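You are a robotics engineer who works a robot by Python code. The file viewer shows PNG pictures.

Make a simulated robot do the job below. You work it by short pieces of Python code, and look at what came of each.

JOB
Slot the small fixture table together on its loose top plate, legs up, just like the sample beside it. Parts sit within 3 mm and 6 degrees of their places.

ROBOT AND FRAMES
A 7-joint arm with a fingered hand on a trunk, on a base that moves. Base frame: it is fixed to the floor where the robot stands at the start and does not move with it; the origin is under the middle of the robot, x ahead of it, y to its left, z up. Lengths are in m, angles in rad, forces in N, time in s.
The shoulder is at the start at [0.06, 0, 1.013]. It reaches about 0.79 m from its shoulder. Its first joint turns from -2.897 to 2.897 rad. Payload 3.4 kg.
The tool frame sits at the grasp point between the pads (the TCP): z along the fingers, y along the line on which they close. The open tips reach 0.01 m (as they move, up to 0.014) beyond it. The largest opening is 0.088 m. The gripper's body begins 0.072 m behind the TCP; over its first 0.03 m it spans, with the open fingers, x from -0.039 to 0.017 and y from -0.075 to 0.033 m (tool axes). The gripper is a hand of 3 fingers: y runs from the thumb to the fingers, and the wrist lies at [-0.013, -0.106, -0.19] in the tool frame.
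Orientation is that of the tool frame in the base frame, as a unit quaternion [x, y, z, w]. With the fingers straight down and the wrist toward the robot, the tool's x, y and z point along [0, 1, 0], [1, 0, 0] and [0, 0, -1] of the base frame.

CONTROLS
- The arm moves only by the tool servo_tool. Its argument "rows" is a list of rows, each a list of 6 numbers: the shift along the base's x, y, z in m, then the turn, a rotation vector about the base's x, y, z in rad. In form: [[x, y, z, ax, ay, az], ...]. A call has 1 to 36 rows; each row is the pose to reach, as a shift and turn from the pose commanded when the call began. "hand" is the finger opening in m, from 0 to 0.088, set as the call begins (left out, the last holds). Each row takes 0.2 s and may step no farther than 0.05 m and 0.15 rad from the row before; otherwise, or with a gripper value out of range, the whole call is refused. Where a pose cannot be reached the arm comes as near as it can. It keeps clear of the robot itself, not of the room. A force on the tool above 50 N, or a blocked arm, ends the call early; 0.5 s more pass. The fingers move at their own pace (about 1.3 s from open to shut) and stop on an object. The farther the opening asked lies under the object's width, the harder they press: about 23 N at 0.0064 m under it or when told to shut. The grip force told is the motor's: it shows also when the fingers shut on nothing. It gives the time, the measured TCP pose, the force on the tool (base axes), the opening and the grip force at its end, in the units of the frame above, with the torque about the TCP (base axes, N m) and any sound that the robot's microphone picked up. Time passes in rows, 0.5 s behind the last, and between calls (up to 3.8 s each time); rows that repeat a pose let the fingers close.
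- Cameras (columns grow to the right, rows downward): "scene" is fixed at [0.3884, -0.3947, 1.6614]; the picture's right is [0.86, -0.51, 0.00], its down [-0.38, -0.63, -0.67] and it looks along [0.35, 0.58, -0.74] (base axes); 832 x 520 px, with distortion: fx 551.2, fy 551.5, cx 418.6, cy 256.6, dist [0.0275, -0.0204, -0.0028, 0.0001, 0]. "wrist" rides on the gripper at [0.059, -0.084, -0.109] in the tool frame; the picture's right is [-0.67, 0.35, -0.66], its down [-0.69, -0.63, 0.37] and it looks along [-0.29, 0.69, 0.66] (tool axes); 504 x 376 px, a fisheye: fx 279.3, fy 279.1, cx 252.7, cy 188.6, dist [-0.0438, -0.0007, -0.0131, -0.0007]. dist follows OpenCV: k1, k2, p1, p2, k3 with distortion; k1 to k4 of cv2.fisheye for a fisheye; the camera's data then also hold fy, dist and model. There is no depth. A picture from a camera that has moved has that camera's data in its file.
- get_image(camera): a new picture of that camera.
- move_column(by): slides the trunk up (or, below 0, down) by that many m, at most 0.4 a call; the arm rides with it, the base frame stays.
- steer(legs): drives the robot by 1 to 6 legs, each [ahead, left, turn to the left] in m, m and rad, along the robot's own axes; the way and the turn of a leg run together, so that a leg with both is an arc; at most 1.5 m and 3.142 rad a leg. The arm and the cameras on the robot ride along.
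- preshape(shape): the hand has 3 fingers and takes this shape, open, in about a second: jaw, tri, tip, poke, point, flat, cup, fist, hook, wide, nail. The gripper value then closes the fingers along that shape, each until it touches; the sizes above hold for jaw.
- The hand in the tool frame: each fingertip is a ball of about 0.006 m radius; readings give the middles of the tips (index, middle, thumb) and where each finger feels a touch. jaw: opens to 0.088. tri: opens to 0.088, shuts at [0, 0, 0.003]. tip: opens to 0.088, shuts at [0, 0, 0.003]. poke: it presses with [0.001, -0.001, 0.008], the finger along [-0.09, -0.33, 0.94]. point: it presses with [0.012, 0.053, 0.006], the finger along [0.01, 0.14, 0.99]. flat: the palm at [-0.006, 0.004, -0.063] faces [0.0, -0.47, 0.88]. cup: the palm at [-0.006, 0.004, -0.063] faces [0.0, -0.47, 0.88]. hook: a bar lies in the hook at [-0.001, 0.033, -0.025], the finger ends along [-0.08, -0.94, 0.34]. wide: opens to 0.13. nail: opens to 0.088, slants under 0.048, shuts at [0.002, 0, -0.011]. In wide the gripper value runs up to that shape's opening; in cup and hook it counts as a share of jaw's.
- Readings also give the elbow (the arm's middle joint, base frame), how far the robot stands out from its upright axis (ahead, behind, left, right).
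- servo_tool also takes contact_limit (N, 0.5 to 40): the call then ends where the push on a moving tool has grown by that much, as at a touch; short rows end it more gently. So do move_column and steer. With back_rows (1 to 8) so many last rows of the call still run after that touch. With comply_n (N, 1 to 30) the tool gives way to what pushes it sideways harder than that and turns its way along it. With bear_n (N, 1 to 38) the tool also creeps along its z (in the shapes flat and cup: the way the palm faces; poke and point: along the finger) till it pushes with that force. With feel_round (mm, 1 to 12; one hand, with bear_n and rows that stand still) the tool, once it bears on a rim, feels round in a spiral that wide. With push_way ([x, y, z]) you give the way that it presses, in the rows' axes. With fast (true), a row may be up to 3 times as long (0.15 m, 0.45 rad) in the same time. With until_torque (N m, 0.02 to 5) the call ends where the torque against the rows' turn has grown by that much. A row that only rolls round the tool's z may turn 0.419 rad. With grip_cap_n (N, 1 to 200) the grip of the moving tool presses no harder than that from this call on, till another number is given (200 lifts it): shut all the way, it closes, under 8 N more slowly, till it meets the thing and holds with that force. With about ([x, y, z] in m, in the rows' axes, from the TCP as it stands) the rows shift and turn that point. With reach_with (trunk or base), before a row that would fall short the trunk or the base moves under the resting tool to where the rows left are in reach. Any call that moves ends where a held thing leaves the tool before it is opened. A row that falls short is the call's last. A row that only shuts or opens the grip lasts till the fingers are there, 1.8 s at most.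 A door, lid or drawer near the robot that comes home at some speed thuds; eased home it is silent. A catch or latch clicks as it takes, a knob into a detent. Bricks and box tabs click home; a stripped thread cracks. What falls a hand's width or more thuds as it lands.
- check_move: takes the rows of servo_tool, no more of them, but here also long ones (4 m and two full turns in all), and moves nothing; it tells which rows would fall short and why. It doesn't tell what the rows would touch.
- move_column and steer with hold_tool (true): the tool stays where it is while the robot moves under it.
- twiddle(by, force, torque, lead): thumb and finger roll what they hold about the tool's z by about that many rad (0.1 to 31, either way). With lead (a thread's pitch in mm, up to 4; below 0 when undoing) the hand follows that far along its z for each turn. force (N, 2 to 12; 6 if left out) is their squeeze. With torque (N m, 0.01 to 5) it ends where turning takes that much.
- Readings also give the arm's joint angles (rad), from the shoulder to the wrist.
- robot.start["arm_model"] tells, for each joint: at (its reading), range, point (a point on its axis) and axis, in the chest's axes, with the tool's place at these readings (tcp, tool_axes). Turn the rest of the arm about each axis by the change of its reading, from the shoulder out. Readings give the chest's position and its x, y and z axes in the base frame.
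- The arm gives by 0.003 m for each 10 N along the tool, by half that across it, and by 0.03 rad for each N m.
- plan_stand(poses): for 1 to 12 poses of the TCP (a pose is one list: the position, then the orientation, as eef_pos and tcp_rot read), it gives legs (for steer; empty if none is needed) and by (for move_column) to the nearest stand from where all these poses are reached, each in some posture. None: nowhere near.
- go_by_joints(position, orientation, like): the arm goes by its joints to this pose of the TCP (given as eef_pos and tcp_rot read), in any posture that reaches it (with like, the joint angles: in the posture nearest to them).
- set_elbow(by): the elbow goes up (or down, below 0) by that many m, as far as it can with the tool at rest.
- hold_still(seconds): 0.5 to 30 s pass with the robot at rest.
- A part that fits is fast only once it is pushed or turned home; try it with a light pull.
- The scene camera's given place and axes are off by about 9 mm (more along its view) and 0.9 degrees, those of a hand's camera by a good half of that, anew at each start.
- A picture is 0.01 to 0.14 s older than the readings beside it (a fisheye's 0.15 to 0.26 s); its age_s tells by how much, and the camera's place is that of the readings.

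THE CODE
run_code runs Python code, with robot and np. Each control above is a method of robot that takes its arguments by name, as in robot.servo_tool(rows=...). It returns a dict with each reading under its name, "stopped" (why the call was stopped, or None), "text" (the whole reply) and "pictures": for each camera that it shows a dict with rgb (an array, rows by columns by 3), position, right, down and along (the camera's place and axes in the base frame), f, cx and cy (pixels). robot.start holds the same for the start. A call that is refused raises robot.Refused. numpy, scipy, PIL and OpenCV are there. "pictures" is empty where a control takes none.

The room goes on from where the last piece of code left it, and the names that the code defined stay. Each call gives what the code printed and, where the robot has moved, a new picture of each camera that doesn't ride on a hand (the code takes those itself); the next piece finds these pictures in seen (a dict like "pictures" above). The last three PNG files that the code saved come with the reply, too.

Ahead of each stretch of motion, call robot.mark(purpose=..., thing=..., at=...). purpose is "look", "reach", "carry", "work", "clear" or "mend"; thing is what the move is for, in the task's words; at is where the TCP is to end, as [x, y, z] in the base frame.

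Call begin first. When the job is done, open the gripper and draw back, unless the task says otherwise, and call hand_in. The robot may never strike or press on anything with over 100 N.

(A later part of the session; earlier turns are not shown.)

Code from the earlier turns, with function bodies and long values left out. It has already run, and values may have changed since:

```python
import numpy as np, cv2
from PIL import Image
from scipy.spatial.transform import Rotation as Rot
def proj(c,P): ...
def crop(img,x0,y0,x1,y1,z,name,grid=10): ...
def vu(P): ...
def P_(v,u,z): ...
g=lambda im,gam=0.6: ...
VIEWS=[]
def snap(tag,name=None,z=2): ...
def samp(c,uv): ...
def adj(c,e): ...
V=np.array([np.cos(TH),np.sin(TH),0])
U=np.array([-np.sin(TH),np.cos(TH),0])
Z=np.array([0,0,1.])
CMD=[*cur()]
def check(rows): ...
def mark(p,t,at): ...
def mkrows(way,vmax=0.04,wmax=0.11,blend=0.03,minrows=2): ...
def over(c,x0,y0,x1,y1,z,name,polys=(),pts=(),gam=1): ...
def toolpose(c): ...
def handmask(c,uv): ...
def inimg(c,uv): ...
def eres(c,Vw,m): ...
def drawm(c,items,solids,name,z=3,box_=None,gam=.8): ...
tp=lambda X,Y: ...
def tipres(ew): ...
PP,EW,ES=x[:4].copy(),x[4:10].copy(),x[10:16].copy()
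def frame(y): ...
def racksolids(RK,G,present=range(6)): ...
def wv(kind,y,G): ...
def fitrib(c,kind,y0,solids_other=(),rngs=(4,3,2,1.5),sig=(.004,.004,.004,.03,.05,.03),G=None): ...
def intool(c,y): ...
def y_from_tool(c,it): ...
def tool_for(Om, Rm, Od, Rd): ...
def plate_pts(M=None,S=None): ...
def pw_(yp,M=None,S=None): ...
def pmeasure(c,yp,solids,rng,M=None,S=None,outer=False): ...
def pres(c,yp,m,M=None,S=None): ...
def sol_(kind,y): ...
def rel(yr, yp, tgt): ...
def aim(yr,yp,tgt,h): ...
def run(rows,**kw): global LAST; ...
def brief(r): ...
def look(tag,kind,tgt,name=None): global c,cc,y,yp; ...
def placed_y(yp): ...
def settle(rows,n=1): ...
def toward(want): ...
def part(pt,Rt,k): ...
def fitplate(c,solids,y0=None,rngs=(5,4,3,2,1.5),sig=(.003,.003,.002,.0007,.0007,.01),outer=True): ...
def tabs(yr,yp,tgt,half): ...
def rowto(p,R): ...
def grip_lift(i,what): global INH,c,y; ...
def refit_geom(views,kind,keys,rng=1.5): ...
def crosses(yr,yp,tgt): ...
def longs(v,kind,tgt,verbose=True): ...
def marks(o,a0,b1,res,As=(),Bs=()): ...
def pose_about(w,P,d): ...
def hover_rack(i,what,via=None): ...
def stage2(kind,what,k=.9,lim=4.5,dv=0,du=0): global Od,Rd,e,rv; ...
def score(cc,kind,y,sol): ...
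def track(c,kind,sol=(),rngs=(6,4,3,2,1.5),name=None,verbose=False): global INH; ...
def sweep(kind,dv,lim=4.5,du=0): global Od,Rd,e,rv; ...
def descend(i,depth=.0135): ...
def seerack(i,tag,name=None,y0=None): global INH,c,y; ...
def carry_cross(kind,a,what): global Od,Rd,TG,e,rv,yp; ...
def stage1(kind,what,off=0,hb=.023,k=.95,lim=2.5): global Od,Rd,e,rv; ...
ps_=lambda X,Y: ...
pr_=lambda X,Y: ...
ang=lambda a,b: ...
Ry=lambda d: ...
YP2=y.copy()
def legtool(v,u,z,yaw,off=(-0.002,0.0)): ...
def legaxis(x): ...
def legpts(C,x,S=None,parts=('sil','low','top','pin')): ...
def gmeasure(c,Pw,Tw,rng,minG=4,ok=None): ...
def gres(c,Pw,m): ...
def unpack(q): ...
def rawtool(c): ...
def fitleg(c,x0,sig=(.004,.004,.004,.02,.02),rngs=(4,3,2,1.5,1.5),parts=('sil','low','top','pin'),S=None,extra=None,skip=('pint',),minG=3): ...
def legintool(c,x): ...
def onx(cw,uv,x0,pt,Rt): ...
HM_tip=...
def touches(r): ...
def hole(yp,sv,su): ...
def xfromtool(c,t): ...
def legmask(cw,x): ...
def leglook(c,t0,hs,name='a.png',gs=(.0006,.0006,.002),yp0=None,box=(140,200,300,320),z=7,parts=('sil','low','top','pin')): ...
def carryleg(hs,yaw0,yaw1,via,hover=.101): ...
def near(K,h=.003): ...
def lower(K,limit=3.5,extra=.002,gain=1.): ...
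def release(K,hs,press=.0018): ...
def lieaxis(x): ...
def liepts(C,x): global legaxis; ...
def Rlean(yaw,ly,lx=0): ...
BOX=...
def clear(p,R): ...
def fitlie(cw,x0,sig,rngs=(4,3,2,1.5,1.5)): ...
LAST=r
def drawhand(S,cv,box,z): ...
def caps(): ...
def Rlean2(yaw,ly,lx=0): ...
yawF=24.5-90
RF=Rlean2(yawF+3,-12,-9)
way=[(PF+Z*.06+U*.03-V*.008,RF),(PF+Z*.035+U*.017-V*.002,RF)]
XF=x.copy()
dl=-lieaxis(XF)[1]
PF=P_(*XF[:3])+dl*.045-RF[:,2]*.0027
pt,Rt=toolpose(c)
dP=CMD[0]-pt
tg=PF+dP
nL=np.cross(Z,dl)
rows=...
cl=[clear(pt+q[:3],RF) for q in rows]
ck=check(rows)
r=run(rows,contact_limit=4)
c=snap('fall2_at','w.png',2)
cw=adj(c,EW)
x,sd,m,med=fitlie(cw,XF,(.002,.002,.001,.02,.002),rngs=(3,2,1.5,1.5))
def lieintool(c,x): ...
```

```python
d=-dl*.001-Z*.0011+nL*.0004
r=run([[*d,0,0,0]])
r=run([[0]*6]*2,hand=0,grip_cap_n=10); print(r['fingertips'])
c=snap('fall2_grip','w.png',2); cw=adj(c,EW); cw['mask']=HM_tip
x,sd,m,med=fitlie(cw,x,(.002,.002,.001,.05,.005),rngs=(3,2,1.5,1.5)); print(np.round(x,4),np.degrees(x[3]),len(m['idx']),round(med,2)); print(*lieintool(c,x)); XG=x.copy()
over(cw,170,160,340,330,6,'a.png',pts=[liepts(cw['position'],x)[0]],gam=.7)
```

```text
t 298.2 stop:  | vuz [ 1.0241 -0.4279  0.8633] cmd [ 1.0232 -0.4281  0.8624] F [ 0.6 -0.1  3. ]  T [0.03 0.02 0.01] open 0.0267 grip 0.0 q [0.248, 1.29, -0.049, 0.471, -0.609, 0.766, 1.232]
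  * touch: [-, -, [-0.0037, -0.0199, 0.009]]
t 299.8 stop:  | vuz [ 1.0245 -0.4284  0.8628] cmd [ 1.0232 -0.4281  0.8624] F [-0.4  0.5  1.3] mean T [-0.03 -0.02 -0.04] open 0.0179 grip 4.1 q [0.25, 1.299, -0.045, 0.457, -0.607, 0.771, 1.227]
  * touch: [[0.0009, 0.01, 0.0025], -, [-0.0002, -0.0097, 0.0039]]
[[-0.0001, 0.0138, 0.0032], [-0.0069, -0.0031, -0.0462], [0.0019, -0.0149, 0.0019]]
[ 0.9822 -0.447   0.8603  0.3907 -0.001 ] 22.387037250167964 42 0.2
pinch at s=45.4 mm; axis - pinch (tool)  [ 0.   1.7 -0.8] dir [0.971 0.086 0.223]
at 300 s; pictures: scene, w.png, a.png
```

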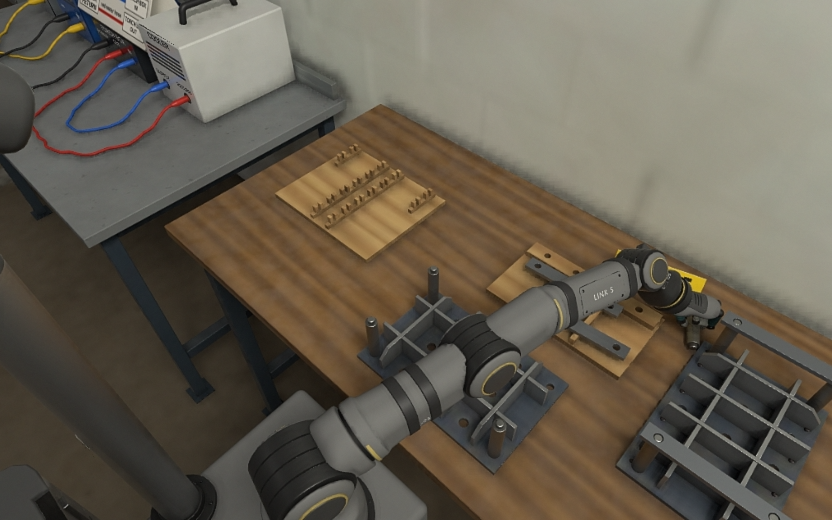

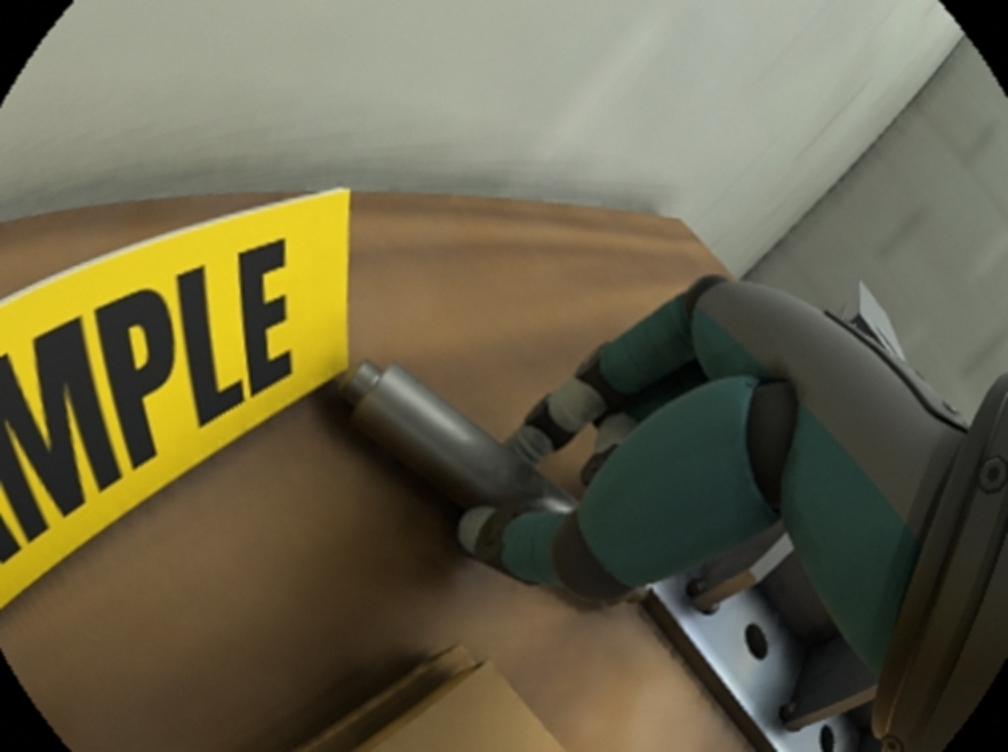

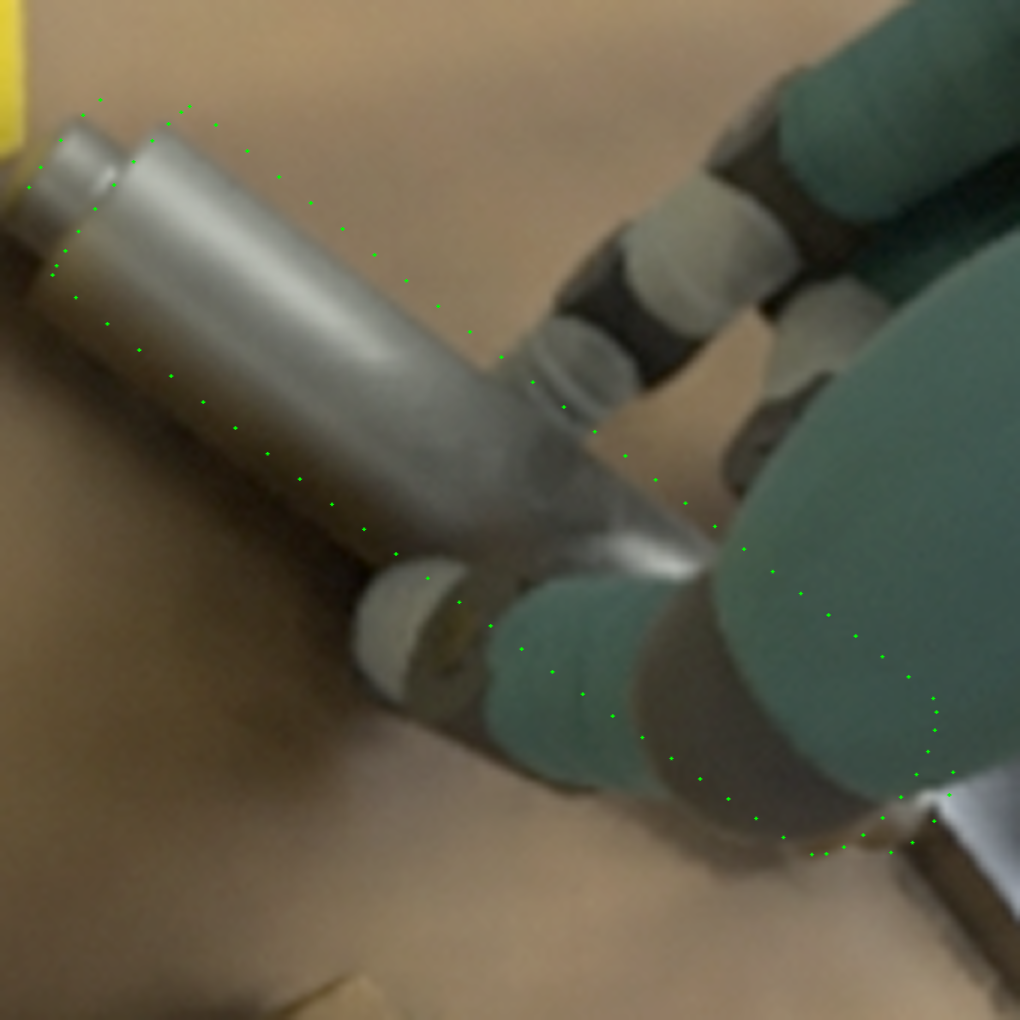

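```python
p0=CMD[0].copy(); R0c=CMD[1].copy()
YS=17; hd=np.radians(YS+90-3.8); ds=V*np.cos(hd)+U*np.sin(hd)
PS_=P_(.905,.035,.8635)     # TCP at the set-down
lift=[(p0+Z*h+nL*o,R0c) for h,o in((.001,0),(.003,.0004),(.006,.002),(.010,.005),(.016,.010),(.024,.018),(.034,.030))]
rowsL=np.array([rowto(*w) for w in lift])
sv=[CMD[0].copy(),CMD[1].copy()]; CMD[0],CMD[1]=lift[-1][0].copy(),R0c
rw=mkrows([(p0+Z*.055+nL*.065-dl*.012,Rlean2(-55,-12,-7)),(P_(.95,-.25,.925),Rlean2(-30,-12,-3)),(P_(.92,-.08,.925),Rlean2(5,-12,0)),(PS_+Z*.05,Rlean2(YS,-12,0)),(PS_+Z*.012,Rlean2(YS,-12,0))],vmax=.034,blend=.03)
rw[:,:3]+=CMD[0]-sv[0]; CMD[0],CMD[1]=sv
rowsC=np.r_[rowsL,rw]; print(len(rowsC),np.round(np.linalg.norm(np.diff(rowsC[:,:3],axis=0),axis=1),3))
cl=[clear(CMD[0]+q[:3],Rot.from_rotvec(q[3:]).as_matrix()@CMD[1]) for q in rowsC]; print({k:round(min(c_[k] for c_ in cl)*1000) for k in BOX if min(c_[k] for c_ in cl)<.03})
check(rowsC)
P2=PS_-ds*.036; Hfr=hole(YP2,1,-1)
seq=[(PS_,Rlean2(YS,-12)),(P2,Rlean2(YS-3.8,-45))]+[(P2+ds*.085*(1-np.cos(t))+Z*.078*np.sin(t),Rlean2(YS-3.8,-45+np.degrees(t))) for t in(.5,1.,np.pi/2)]
seq+=[(P_(.87,.0,1.01),Rlean2(0,45)),(P_(.84,-.17,1.01),Rlean2(-40,45)),(Hfr+Z*.15,Rlean2(-75,45)),(Hfr+Z*.08,Rlean2(-75,45))]
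for p,R in seq: cl=clear(p,R); print(np.round(vu(p),3),{k:round(cl[k]*1000) for k in BOX if cl[k]<.03})
ck=check([rowsC[8],rowsC[14]]+[rowto(*w) for w in seq])
```

```text
25 [0.002 0.003 0.005 0.008 0.011 0.016 0.011 0.021 0.03  0.03  0.03  0.03  0.03  0.029 0.029 0.029 0.029 0.03  0.032 0.032 0.032 0.031 0.021 0.011]
{'s.bar': 5, 's.leg': 8, 's.plate': 19, 'board': 11, 'strip': 9, 'table': -1, 'bar1': 23}
check: every row is in reach | fingertips at the last pose, as now bent (base frame): [[0.875, 0.279, 0.872], [0.87, 0.256, 0.919], [0.851, 0.265, 0.873]]
[0.905 0.035 0.864] {'table': 2}
[ 0.913 -0.     0.864] {'table': 3}
[0.911 0.01  0.901] {}
[0.904 0.038 0.929] {}
[0.894 0.083 0.942] {}
[ 0.87 -0.    1.01] {}
[ 0.84 -0.17  1.01] {}
[ 0.75  -0.311  1.009] {}
[ 0.75  -0.311  0.939] {'ribs': 28}
check: every row is in reach | fingertips at the last pose, as now bent (base frame): [[0.81, -0.116, 0.937], [0.827, -0.087, 0.976], [0.797, -0.091, 0.937]]
at 300 s; pictures: scene
```

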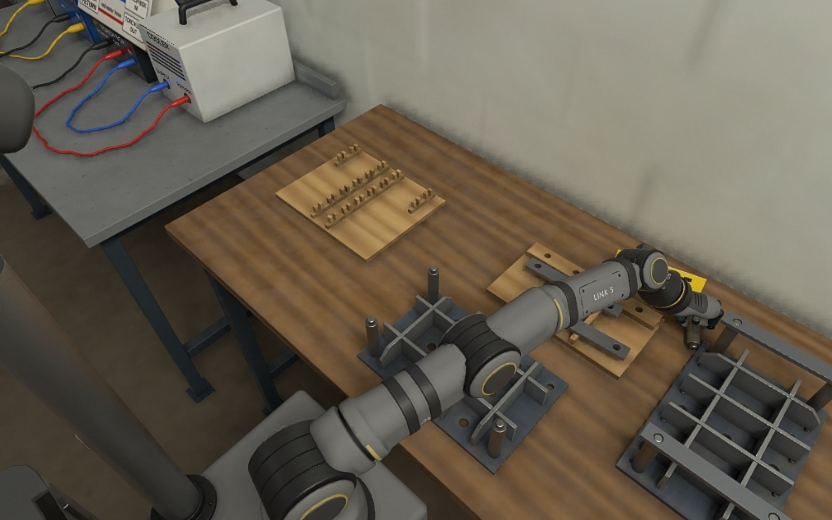

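```python
mark('mend','fallen leg',PS_)
p0=CMD[0].copy()
r=run(np.r_[np.zeros((1,6)),rowsC[:4]]); print(r['fingertips'])
c=snap('fall2_lift','w.png',2); cw=adj(c,EW); cw['mask']=HM_tip
def liefromtool(c,s,off,d):
    pt,Rt=toolpose(c); d=np.array(d)/np.linalg.norm(d); o=pt+Rt@(np.array([0,0,.0027])+off-d*s); w=Rt@d
    return np.r_[vu(o),np.arctan2(w@U,w@V),np.arcsin(w[2])]
x0=liefromtool(c,.0455,[0,-.0008,-.0003],[.974,.067,.218])
x,sd,m,med=fitlie(cw,x0,(.002,.002,.001,.05,.05),rngs=(4,3,2,1.5)); print(np.round(x,4),np.degrees(x[3]),len(m['idx']),round(med,2)); print(*lieintool(c,x))
over(cw,160,160,340,330,6,'a.png',pts=[liepts(cw['position'],x)[0]],gam=.7)
```

```text
t 301.4 stop:  | vuz [ 1.0202 -0.425   0.8735] cmd [ 1.0212 -0.4235  0.8724] F [-0.6  1.3  0.9]  T [ 0.03 -0.02  0.02] open 0.014 grip 4.5 q [0.239, 1.227, -0.058, 0.553, -0.613, 0.75, 1.248]
  * touch: [[-0.0002, 0.007, 0.0068], -, [-0.0004, -0.0054, 0.0057]]
[[0.001, 0.0093, 0.0025], [-0.0069, -0.0024, -0.0479], [0.0015, -0.0099, 0.0018]]
[ 0.9786 -0.4431  0.8695  0.3838 -0.0045] 21.992305285695576 44 0.19
pinch at s=45.2 mm; axis - pinch (tool)  [-0.3  0.6  0.9] dir [0.969 0.093 0.228]
at 301 s; pictures: scene, w.png, a.png
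```

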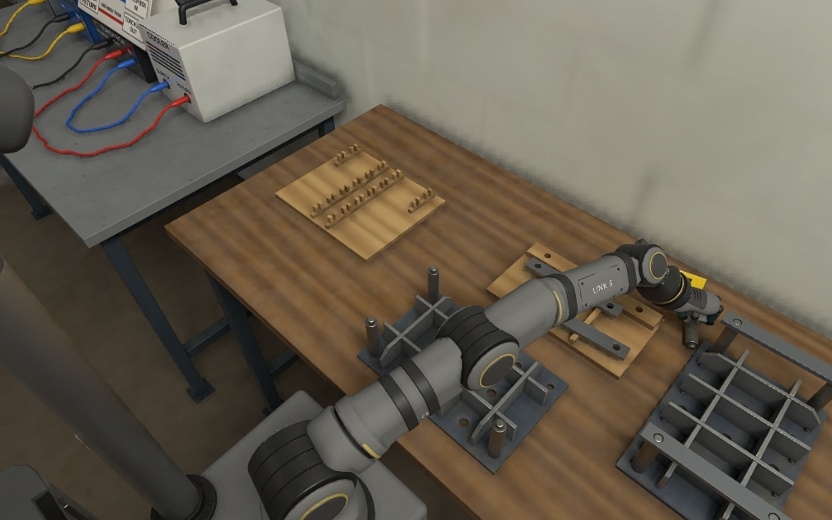

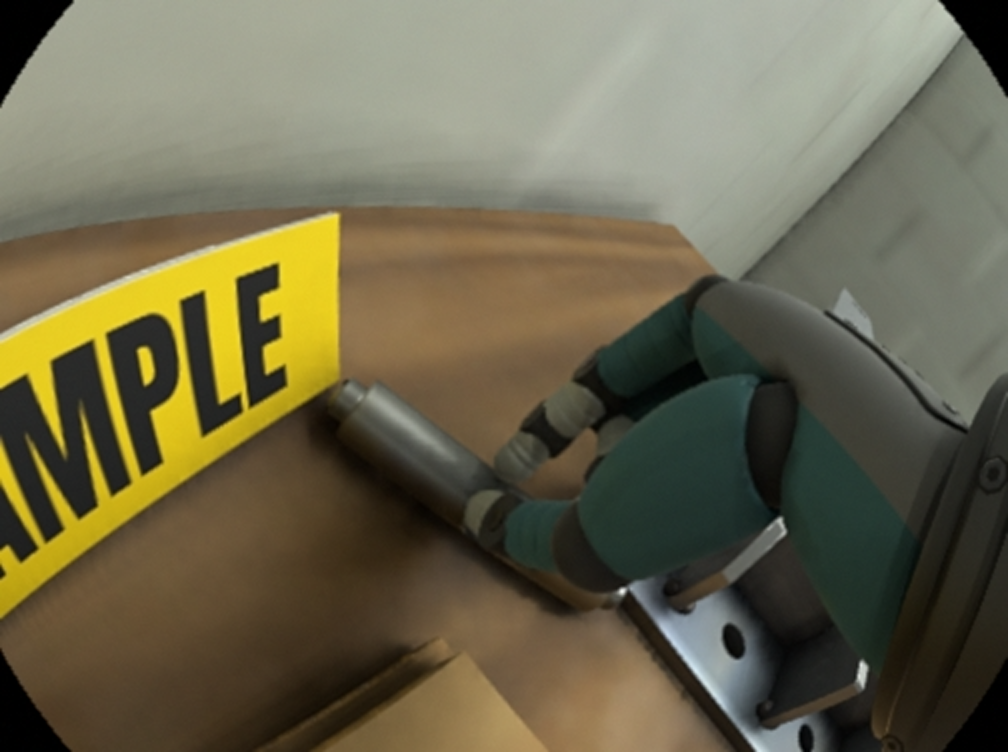

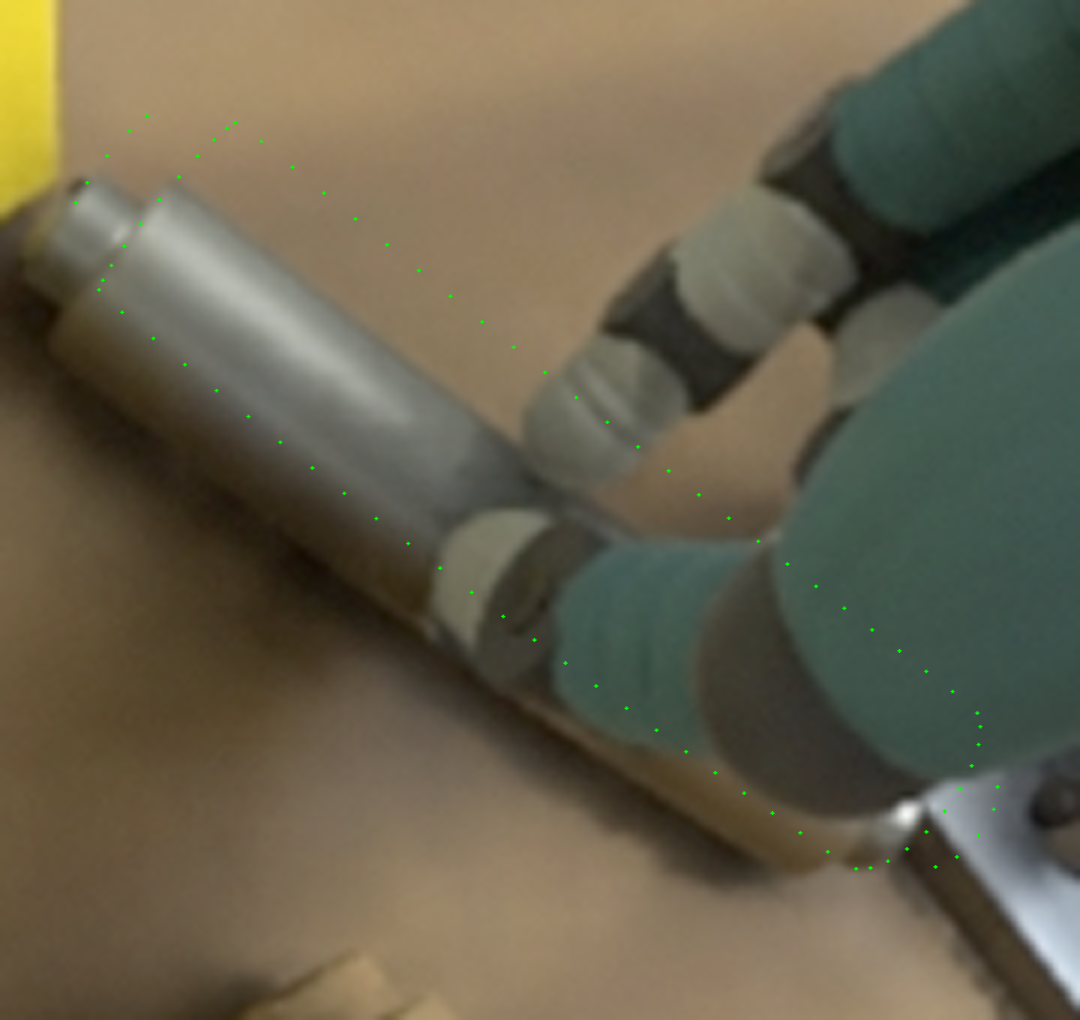

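```python
r=run([[0]*6]*3,hand=.027); print(r['fingertips'])
c=snap('fall3_hover','w.png',2); cw=adj(c,EW)
cw['mask']=[[(224,272),(230,260),(250,260),(285,260),(286,246),(280,235),(290,222),(330,200),(330,320),(260,305),(224,285)]]
def liesearch(cw,x0,zsig=.0006):
    best=None; x0=np.array(x0,float); d=-lieaxis(x0)[1]; n=np.cross(Z,d)
    for o in np.arange(-.006,.0061,.0015):
        for dh in(-.05,0,.05):
            xx=x0.copy(); mid=P_(*x0[:3])+d*.045+n*o; xx[3]+=dh; xx[:3]=vu(mid+lieaxis(xx)[1]*.045)
            x,sd,m,med=fitlie(cw,xx,(.003,.003,zsig,.05,.002),rngs=(3,2,1.5))
            P,T=liepts(cw['position'],x); uv=proj(cw,P); ok=inimg(cw,uv); tg=proj(cw,P+T*1e-4)-uv; tg/=np.linalg.norm(tg,axis=1,keepdims=True); nn=np.c_[-tg[:,1],tg[:,0]]
            G=np.linalg.norm(samp(cw,uv+nn)-samp(cw,uv-nn),axis=1); sc=np.sqrt(G[ok]).mean()
            if best is None or sc>best[0]: best=(sc,x,med)
    return best
sc,x,med=liesearch(cw,[.982,-.446,.8609,.42,0]); print(round(sc,2),np.round(x,4),np.degrees(x[3]),round(med,2)); print(*lieintool(c,x))
over(cw,150,160,340,330,6,'a.png',pts=[liepts(cw['position'],x)[0]],gam=.7)
```

```text
t 303.2 stop:  | vuz [ 1.0211 -0.4243  0.8726] cmd [ 1.0212 -0.4235  0.8724] F [0.1 0.  0.4] mean T [0.01 0.02 0.01] open 0.0273 grip 0.0 q [0.239, 1.227, -0.058, 0.553, -0.613, 0.75, 1.25]
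[[-0.0001, 0.0192, 0.0029], [-0.0076, -0.0031, -0.041], [0.0, -0.0196, 0.0012]]
4.61 [ 0.9798 -0.4437  0.861   0.4246 -0.0003] 24.32503790652763 0.12
pinch at s=44.4 mm; axis - pinch (tool)  [-1.8 -1.3  8.3] dir [0.975 0.053 0.218]
at 303 s; pictures: scene, w.png, a.png
```

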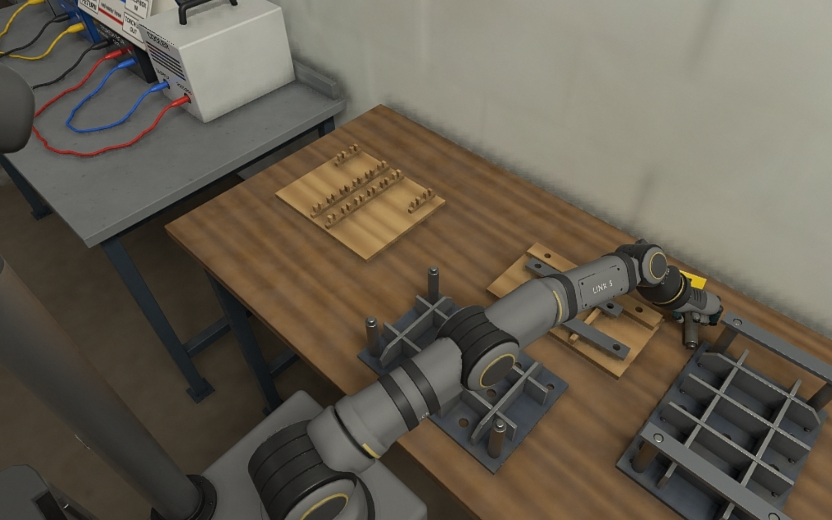

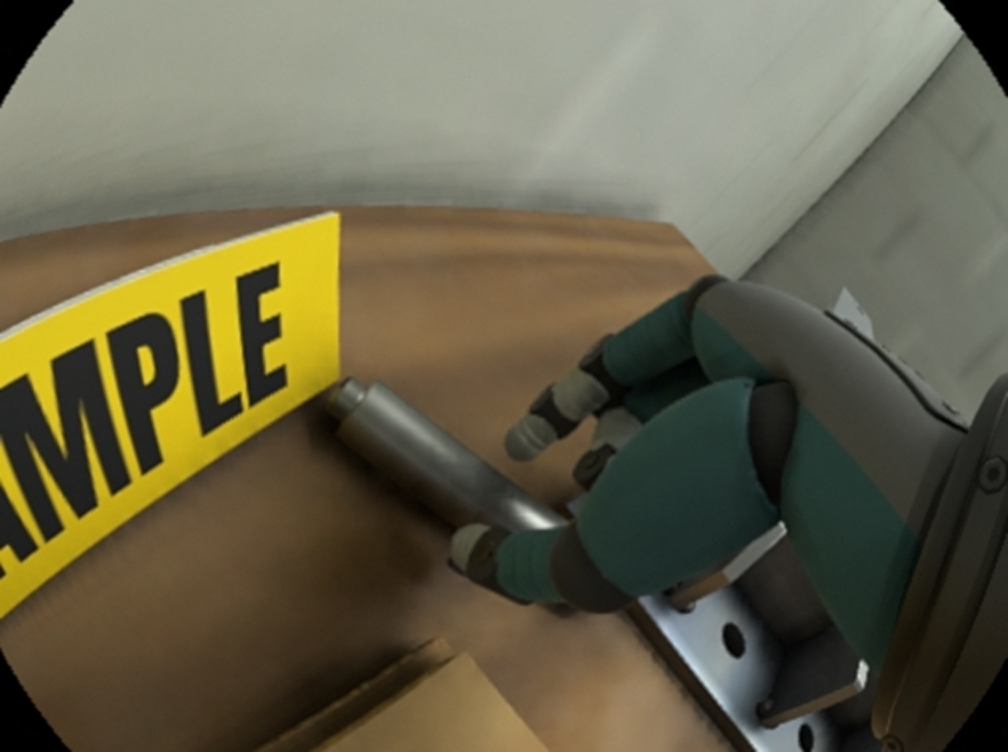

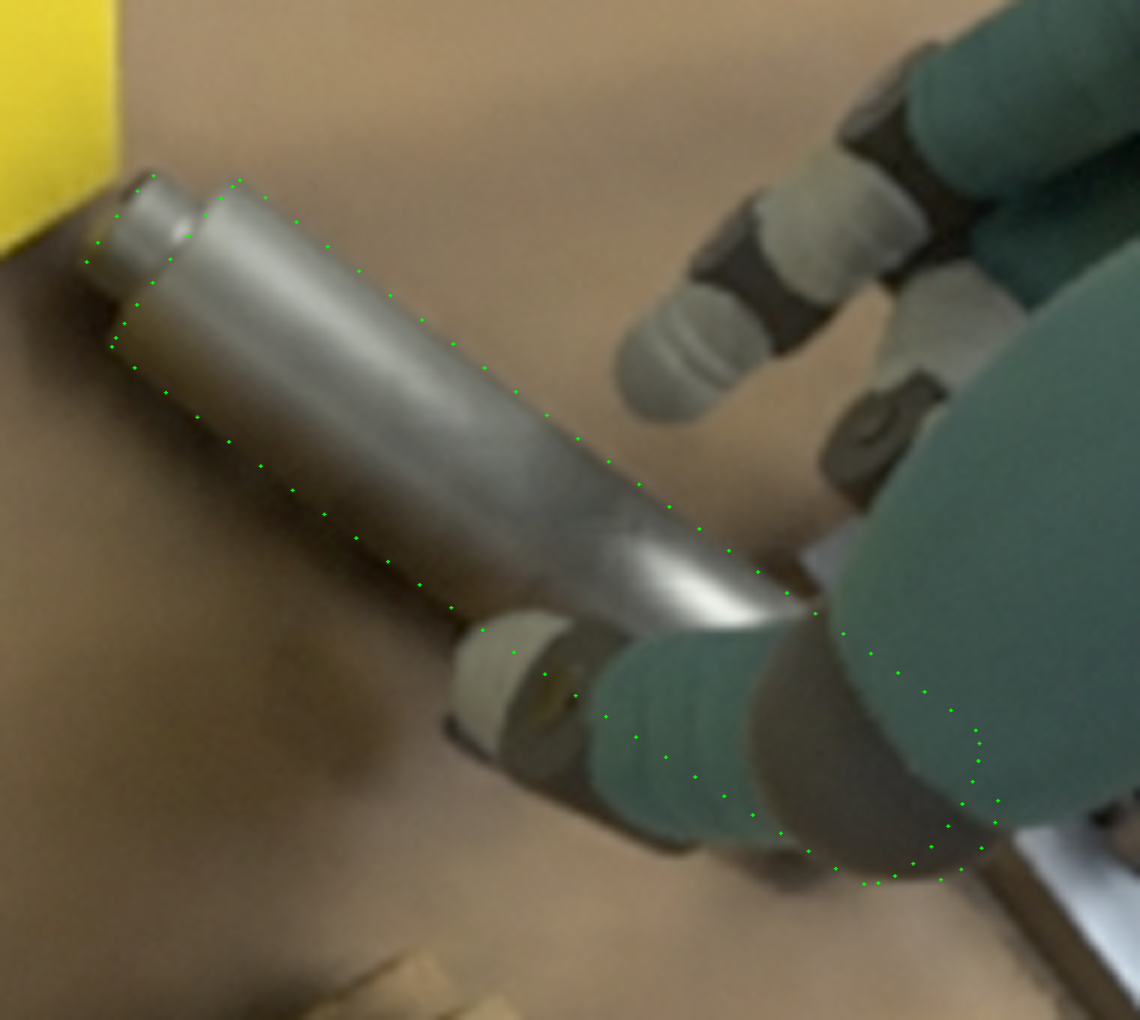

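```python
XF=x.copy(); XF[4]=0; dl=-lieaxis(XF)[1]; nL=np.cross(Z,dl); yawF=np.degrees(XF[3])-90
RF=Rlean2(yawF+2,-12,-6.5); PF=P_(*XF[:3])+dl*.0445-RF[:,2]*.0027+nL*.0003; pt,Rt=toolpose(c); tg=PF+CMD[0]-pt
rows=np.array([rowto(tg+Z*h,R_) for h,R_ in((.006,Rlean2(yawF+2.5,-12,-8)),(.003,RF),(.0015,RF),(.0005,RF),(-.0005,RF),(-.0012,RF),(-.0012,RF))])
cl=[clear(pt+q[:3],Rot.from_rotvec(q[3:]).as_matrix()@CMD[1]) for q in rows]; print({k:round(min(c_[k] for c_ in cl)*1000) for k in BOX if min(c_[k] for c_ in cl)<.03})
ck=check(rows)
if 'every row is in reach' in ck['text']:
    r=run(rows,contact_limit=2.5); print(r['fingertips'])
    c=snap('fall3_at','w.png',2); cw=adj(c,EW)
    cw['mask']=[[(224,272),(230,260),(250,260),(285,260),(286,246),(280,235),(290,222),(330,200),(330,320),(260,305),(224,285)]]
    sc,x,med=liesearch(cw,XF,.001); print(round(sc,2),np.round(x,4),np.degrees(x[3]),round(med,2)); print(*lieintool(c,x))
    over(cw,160,160,340,330,6,'a.png',pts=[liepts(cw['position'],x)[0]],gam=.7)
```

```text
{'s.bar': 5, 's.leg': 8, 's.plate': 16, 'board': 8, 'strip': 7, 'table': -1}
check: every row is in reach | fingertips at the last pose, as now bent (base frame): [[1.11, -0.154, 0.862], [1.08, -0.146, 0.899], [1.084, -0.125, 0.858]]
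t 304.8 stop:  | vuz [ 1.0212 -0.4233  0.8637] cmd [ 1.0212 -0.4233  0.8626] F [0.2 0.  1.6]  T [-0.01  0.02 -0.01] open 0.0273 grip 0.1 q [0.257, 1.347, -0.014, 0.347, -0.572, 0.859, 1.176]
[[-0.0001, 0.0192, 0.0029], [-0.0076, -0.0031, -0.041], [0.0, -0.0196, 0.0012]]
4.51 [ 0.9786 -0.4378  0.8602  0.4343 -0.0002] 24.882316169261742 0.25
pinch at s=44.9 mm; axis - pinch (tool)  [ 0.6 -5.3 -2. ] dir [0.978 0.028 0.207]
at 305 s; pictures: scene, w.png, a.png
```

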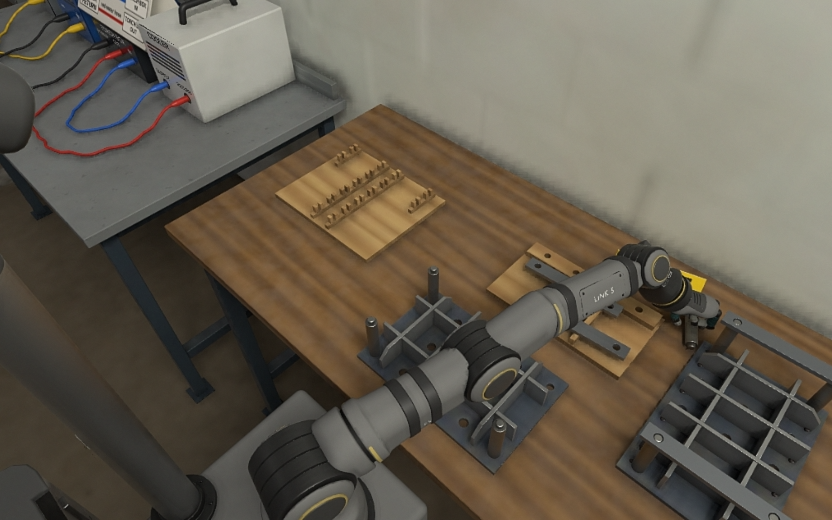

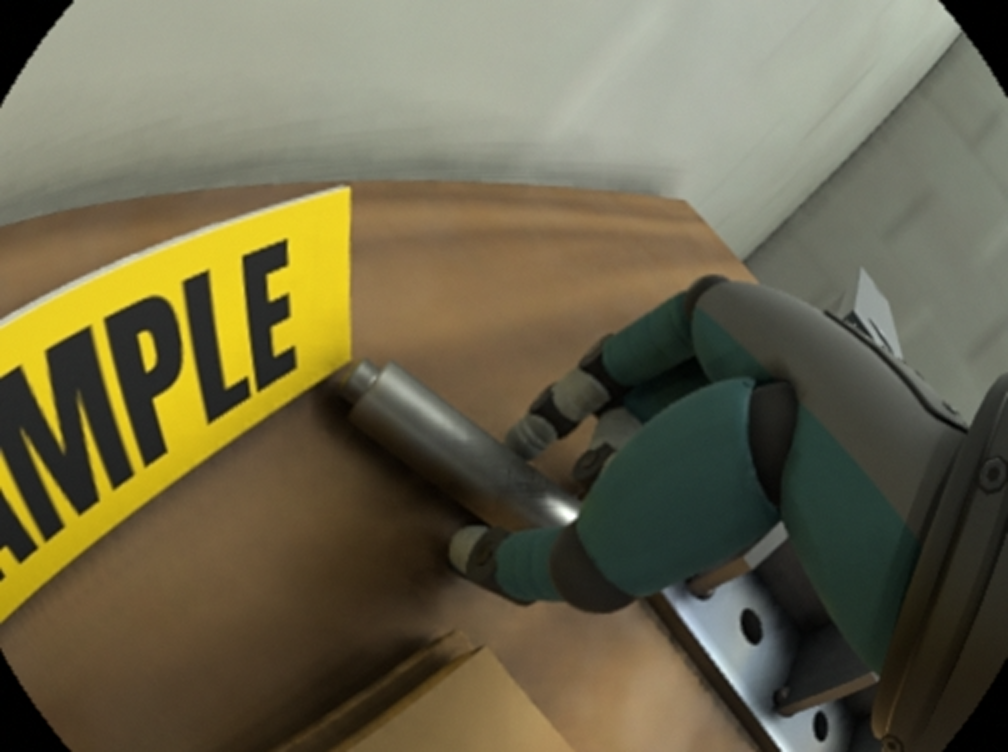

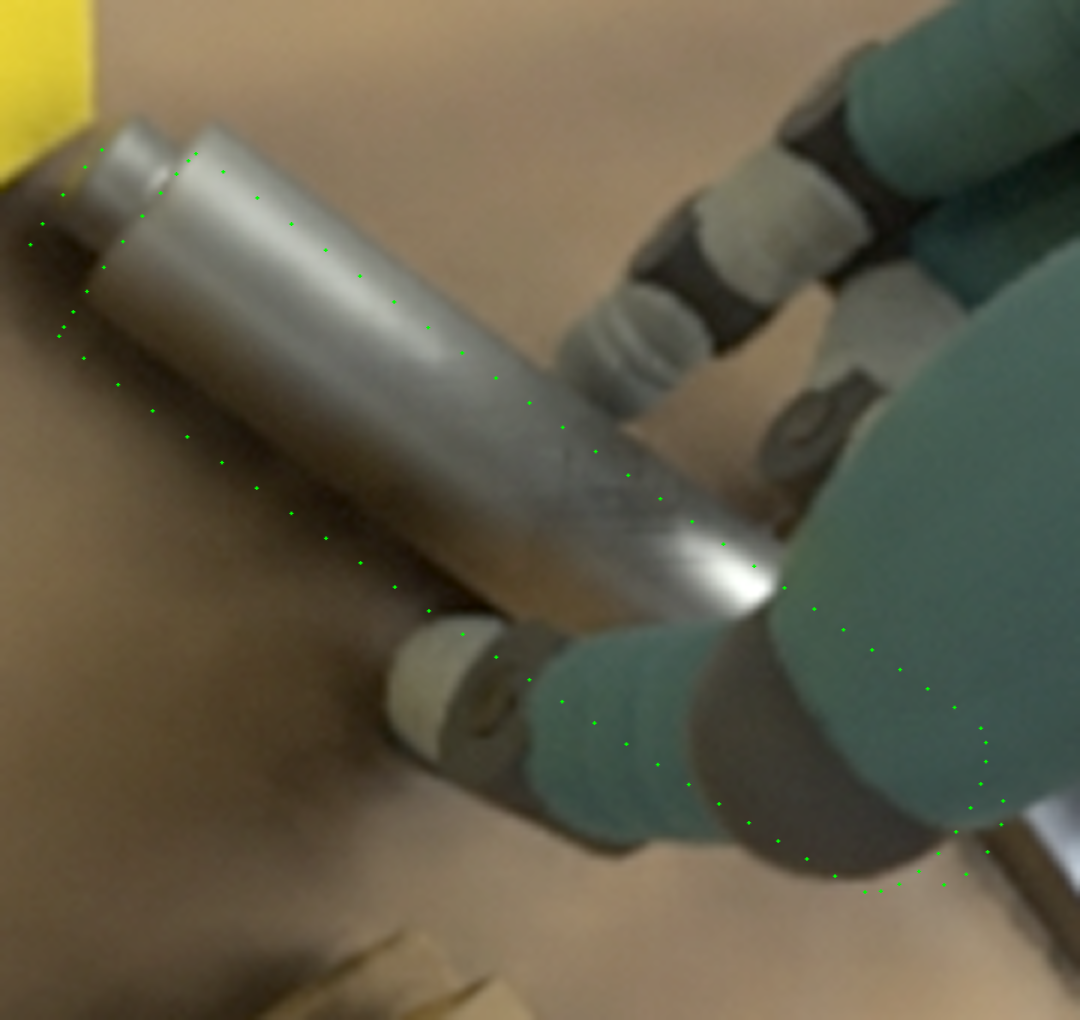

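```python
x0=liefromtool(c,.0455,[0,-.0008,0],[.976,.04,.212])
x,sd,m,med=fitlie(cw,x0,(.002,.002,.002,.02,.002),rngs=(2,1.5,1.5)); print(np.round(x,4),np.round(sd,4),np.degrees(x[3]),len(m['idx']),round(med,2)); print(*lieintool(c,x)); print(vu(toolpose(c)[0]))
va=[v for v in VIEWS if v['tag']=='fall2_at'][0]
a=over(cw,160,160,340,330,4,None,pts=[liepts(cw['position'],x)[0]],gam=.7); b=over(adj(va,EW),160,160,340,330,4,None,gam=.7)
Image.fromarray(np.concatenate([a,b],1)).save('a.png'); print(LAST['text'])
```

```text
[ 0.9829 -0.4457  0.8543  0.4211 -0.0051] [0.0003 0.0005 0.0007 0.005  0.002 ] 24.127259304263116 45 0.23
pinch at s=44.3 mm; axis - pinch (tool)  [-1.2  3.4  4.9] dir [0.976 0.041 0.213]
[ 1.0211 -0.4239  0.8613]
time: 304.8
eef_pos: [1.0965, -0.1401, 0.8637]
tcp_rot: [0.926, 0.36, 0.116, 0.018]
force: [0.2, 0.1, 1.6]
wrist_torque: [-0.02, 0.02, -0.01]
opening: 0.0273
grasp_force: 0.1
shape: tip
fingertips: [[-0.0001, 0.0192, 0.0029], [-0.0076, -0.0031, -0.041], [0.0, -0.0196, 0.0012]]
joint angles: [0.257, 1.347, -0.014, 0.347, -0.572, 0.859, 1.176]
elbow: [0.6593, -0.0912, 1.0372]
joints allow a turn about the tool's z of: [0.0, -1.222]
trunk travel left (down, up): [-0.486, 0.104]
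robot x, y, heading: [0.3398, -0.1092, 0.289]
stands out: [0.736, 0.275, 0.279, 0.277]
chest position: [0.3419, -0.1109, 1.0122]
chest axes: [[0.9601, 0.2796, -0.0002], [-0.2796, 0.9601, -0.0002], [0.0001, 0.0003, 1.0]]
at 305 s; pictures: a.png
```

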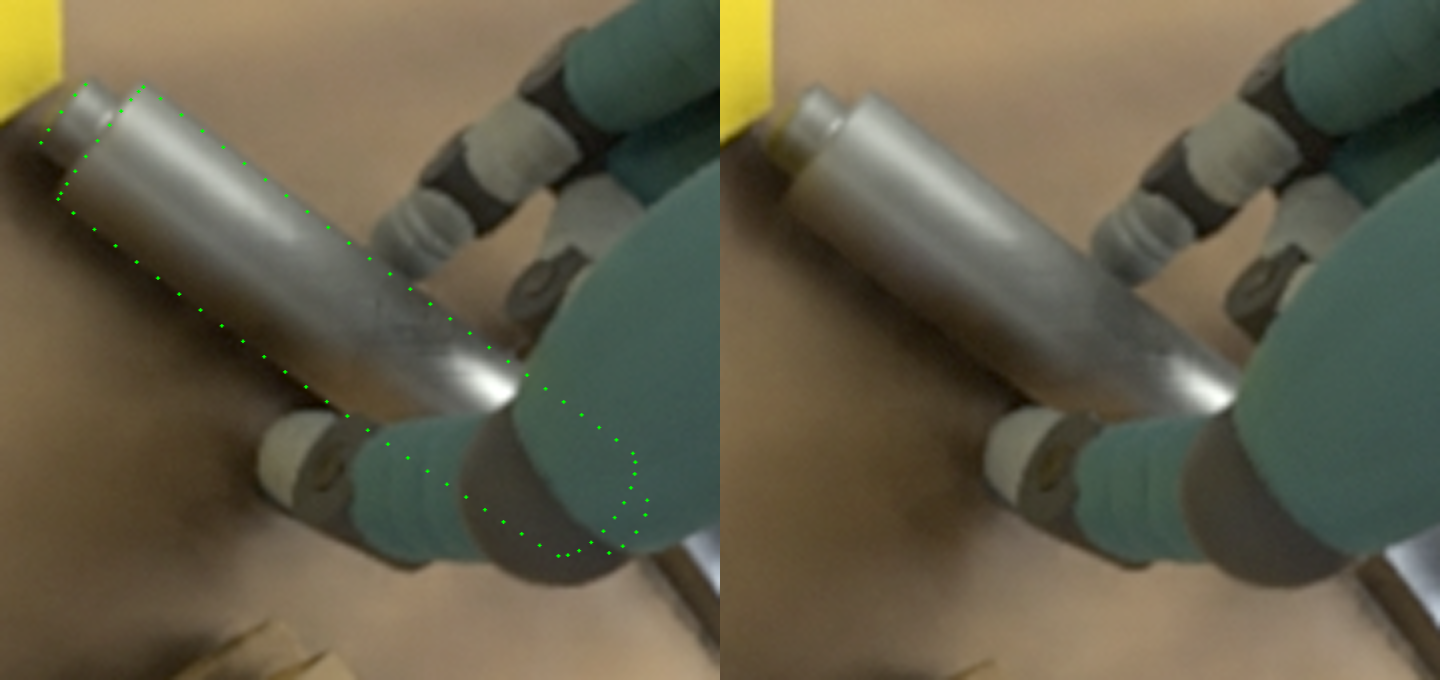

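```python
r=run([[0]*6]*2,hand=0,grip_cap_n=16); print(r['fingertips'])
c=snap('fall3_grip','w.png',2)
```

```text
t 306.5 stop:  | vuz [ 1.0216 -0.4239  0.8617] cmd [ 1.0212 -0.4233  0.8626] F [-0.   0.2 -0.3] mean T [-0.02 -0.03  0.01] open 0.0171 grip 16.0 q [0.257, 1.347, -0.014, 0.347, -0.572, 0.857, 1.176]
  * touch: [[0.0036, 0.01, 0.0032], -, [-0.0001, -0.0096, 0.0024]]
[[0.0045, 0.0119, 0.0033], [-0.0072, -0.0033, -0.0455], [-0.0001, -0.0139, 0.0033]]
at 306 s; pictures: scene, w.png
```

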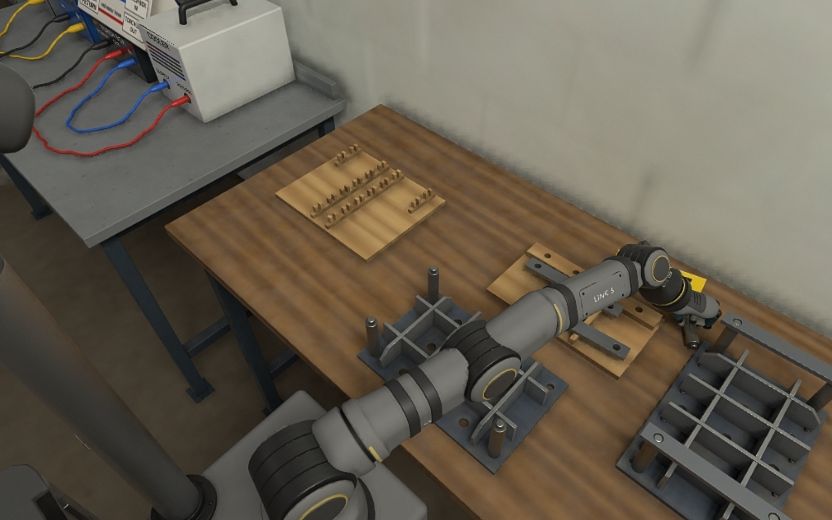

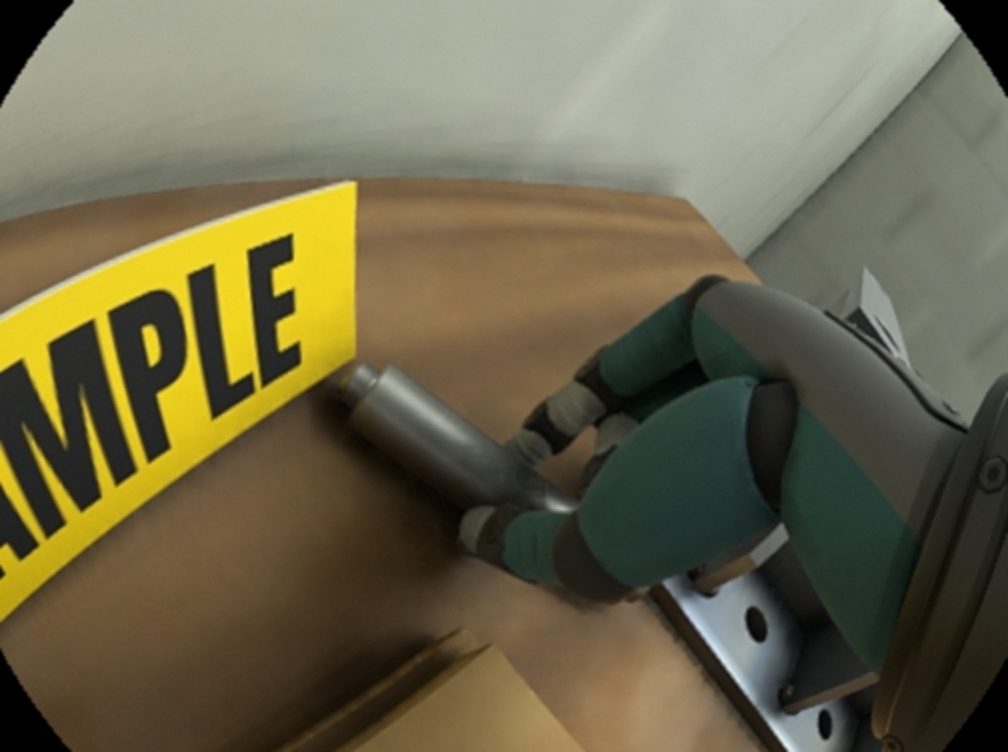

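```python
cs5=robot.get_image(camera='scene')['pictures']['scene']
r=run([[0]*6]*2,hand=0,grip_cap_n=10); print(r['fingertips'])
c=snap('fall3_grip2','w.png',2)
cs6=robot.get_image(camera='scene')['pictures']['scene']
Image.fromarray(np.concatenate([cv2.resize(g(s_['rgb'],.8)[280:365,655:745],None,fx=8,fy=8,interpolation=cv2.INTER_CUBIC) for s_ in(cs5,cs6)],1)).save('b.png')
```

```text
t 307.4 stop:  | vuz [ 1.0216 -0.4238  0.862 ] cmd [ 1.0212 -0.4233  0.8626] F [-0.1  0.2  0.1] mean T [0.   0.01 0.01] open 0.0156 grip 10.2 q [0.257, 1.347, -0.014, 0.347, -0.572, 0.857, 1.176]
  * touch: [[0.0006, 0.011, 0.0037], -, [-0.0003, -0.0103, 0.0029]]
[[-0.0006, 0.0131, 0.0029], [-0.0075, -0.002, -0.049], [-0.0001, -0.0139, 0.0033]]
at 307 s; pictures: scene, w.png, b.png
```

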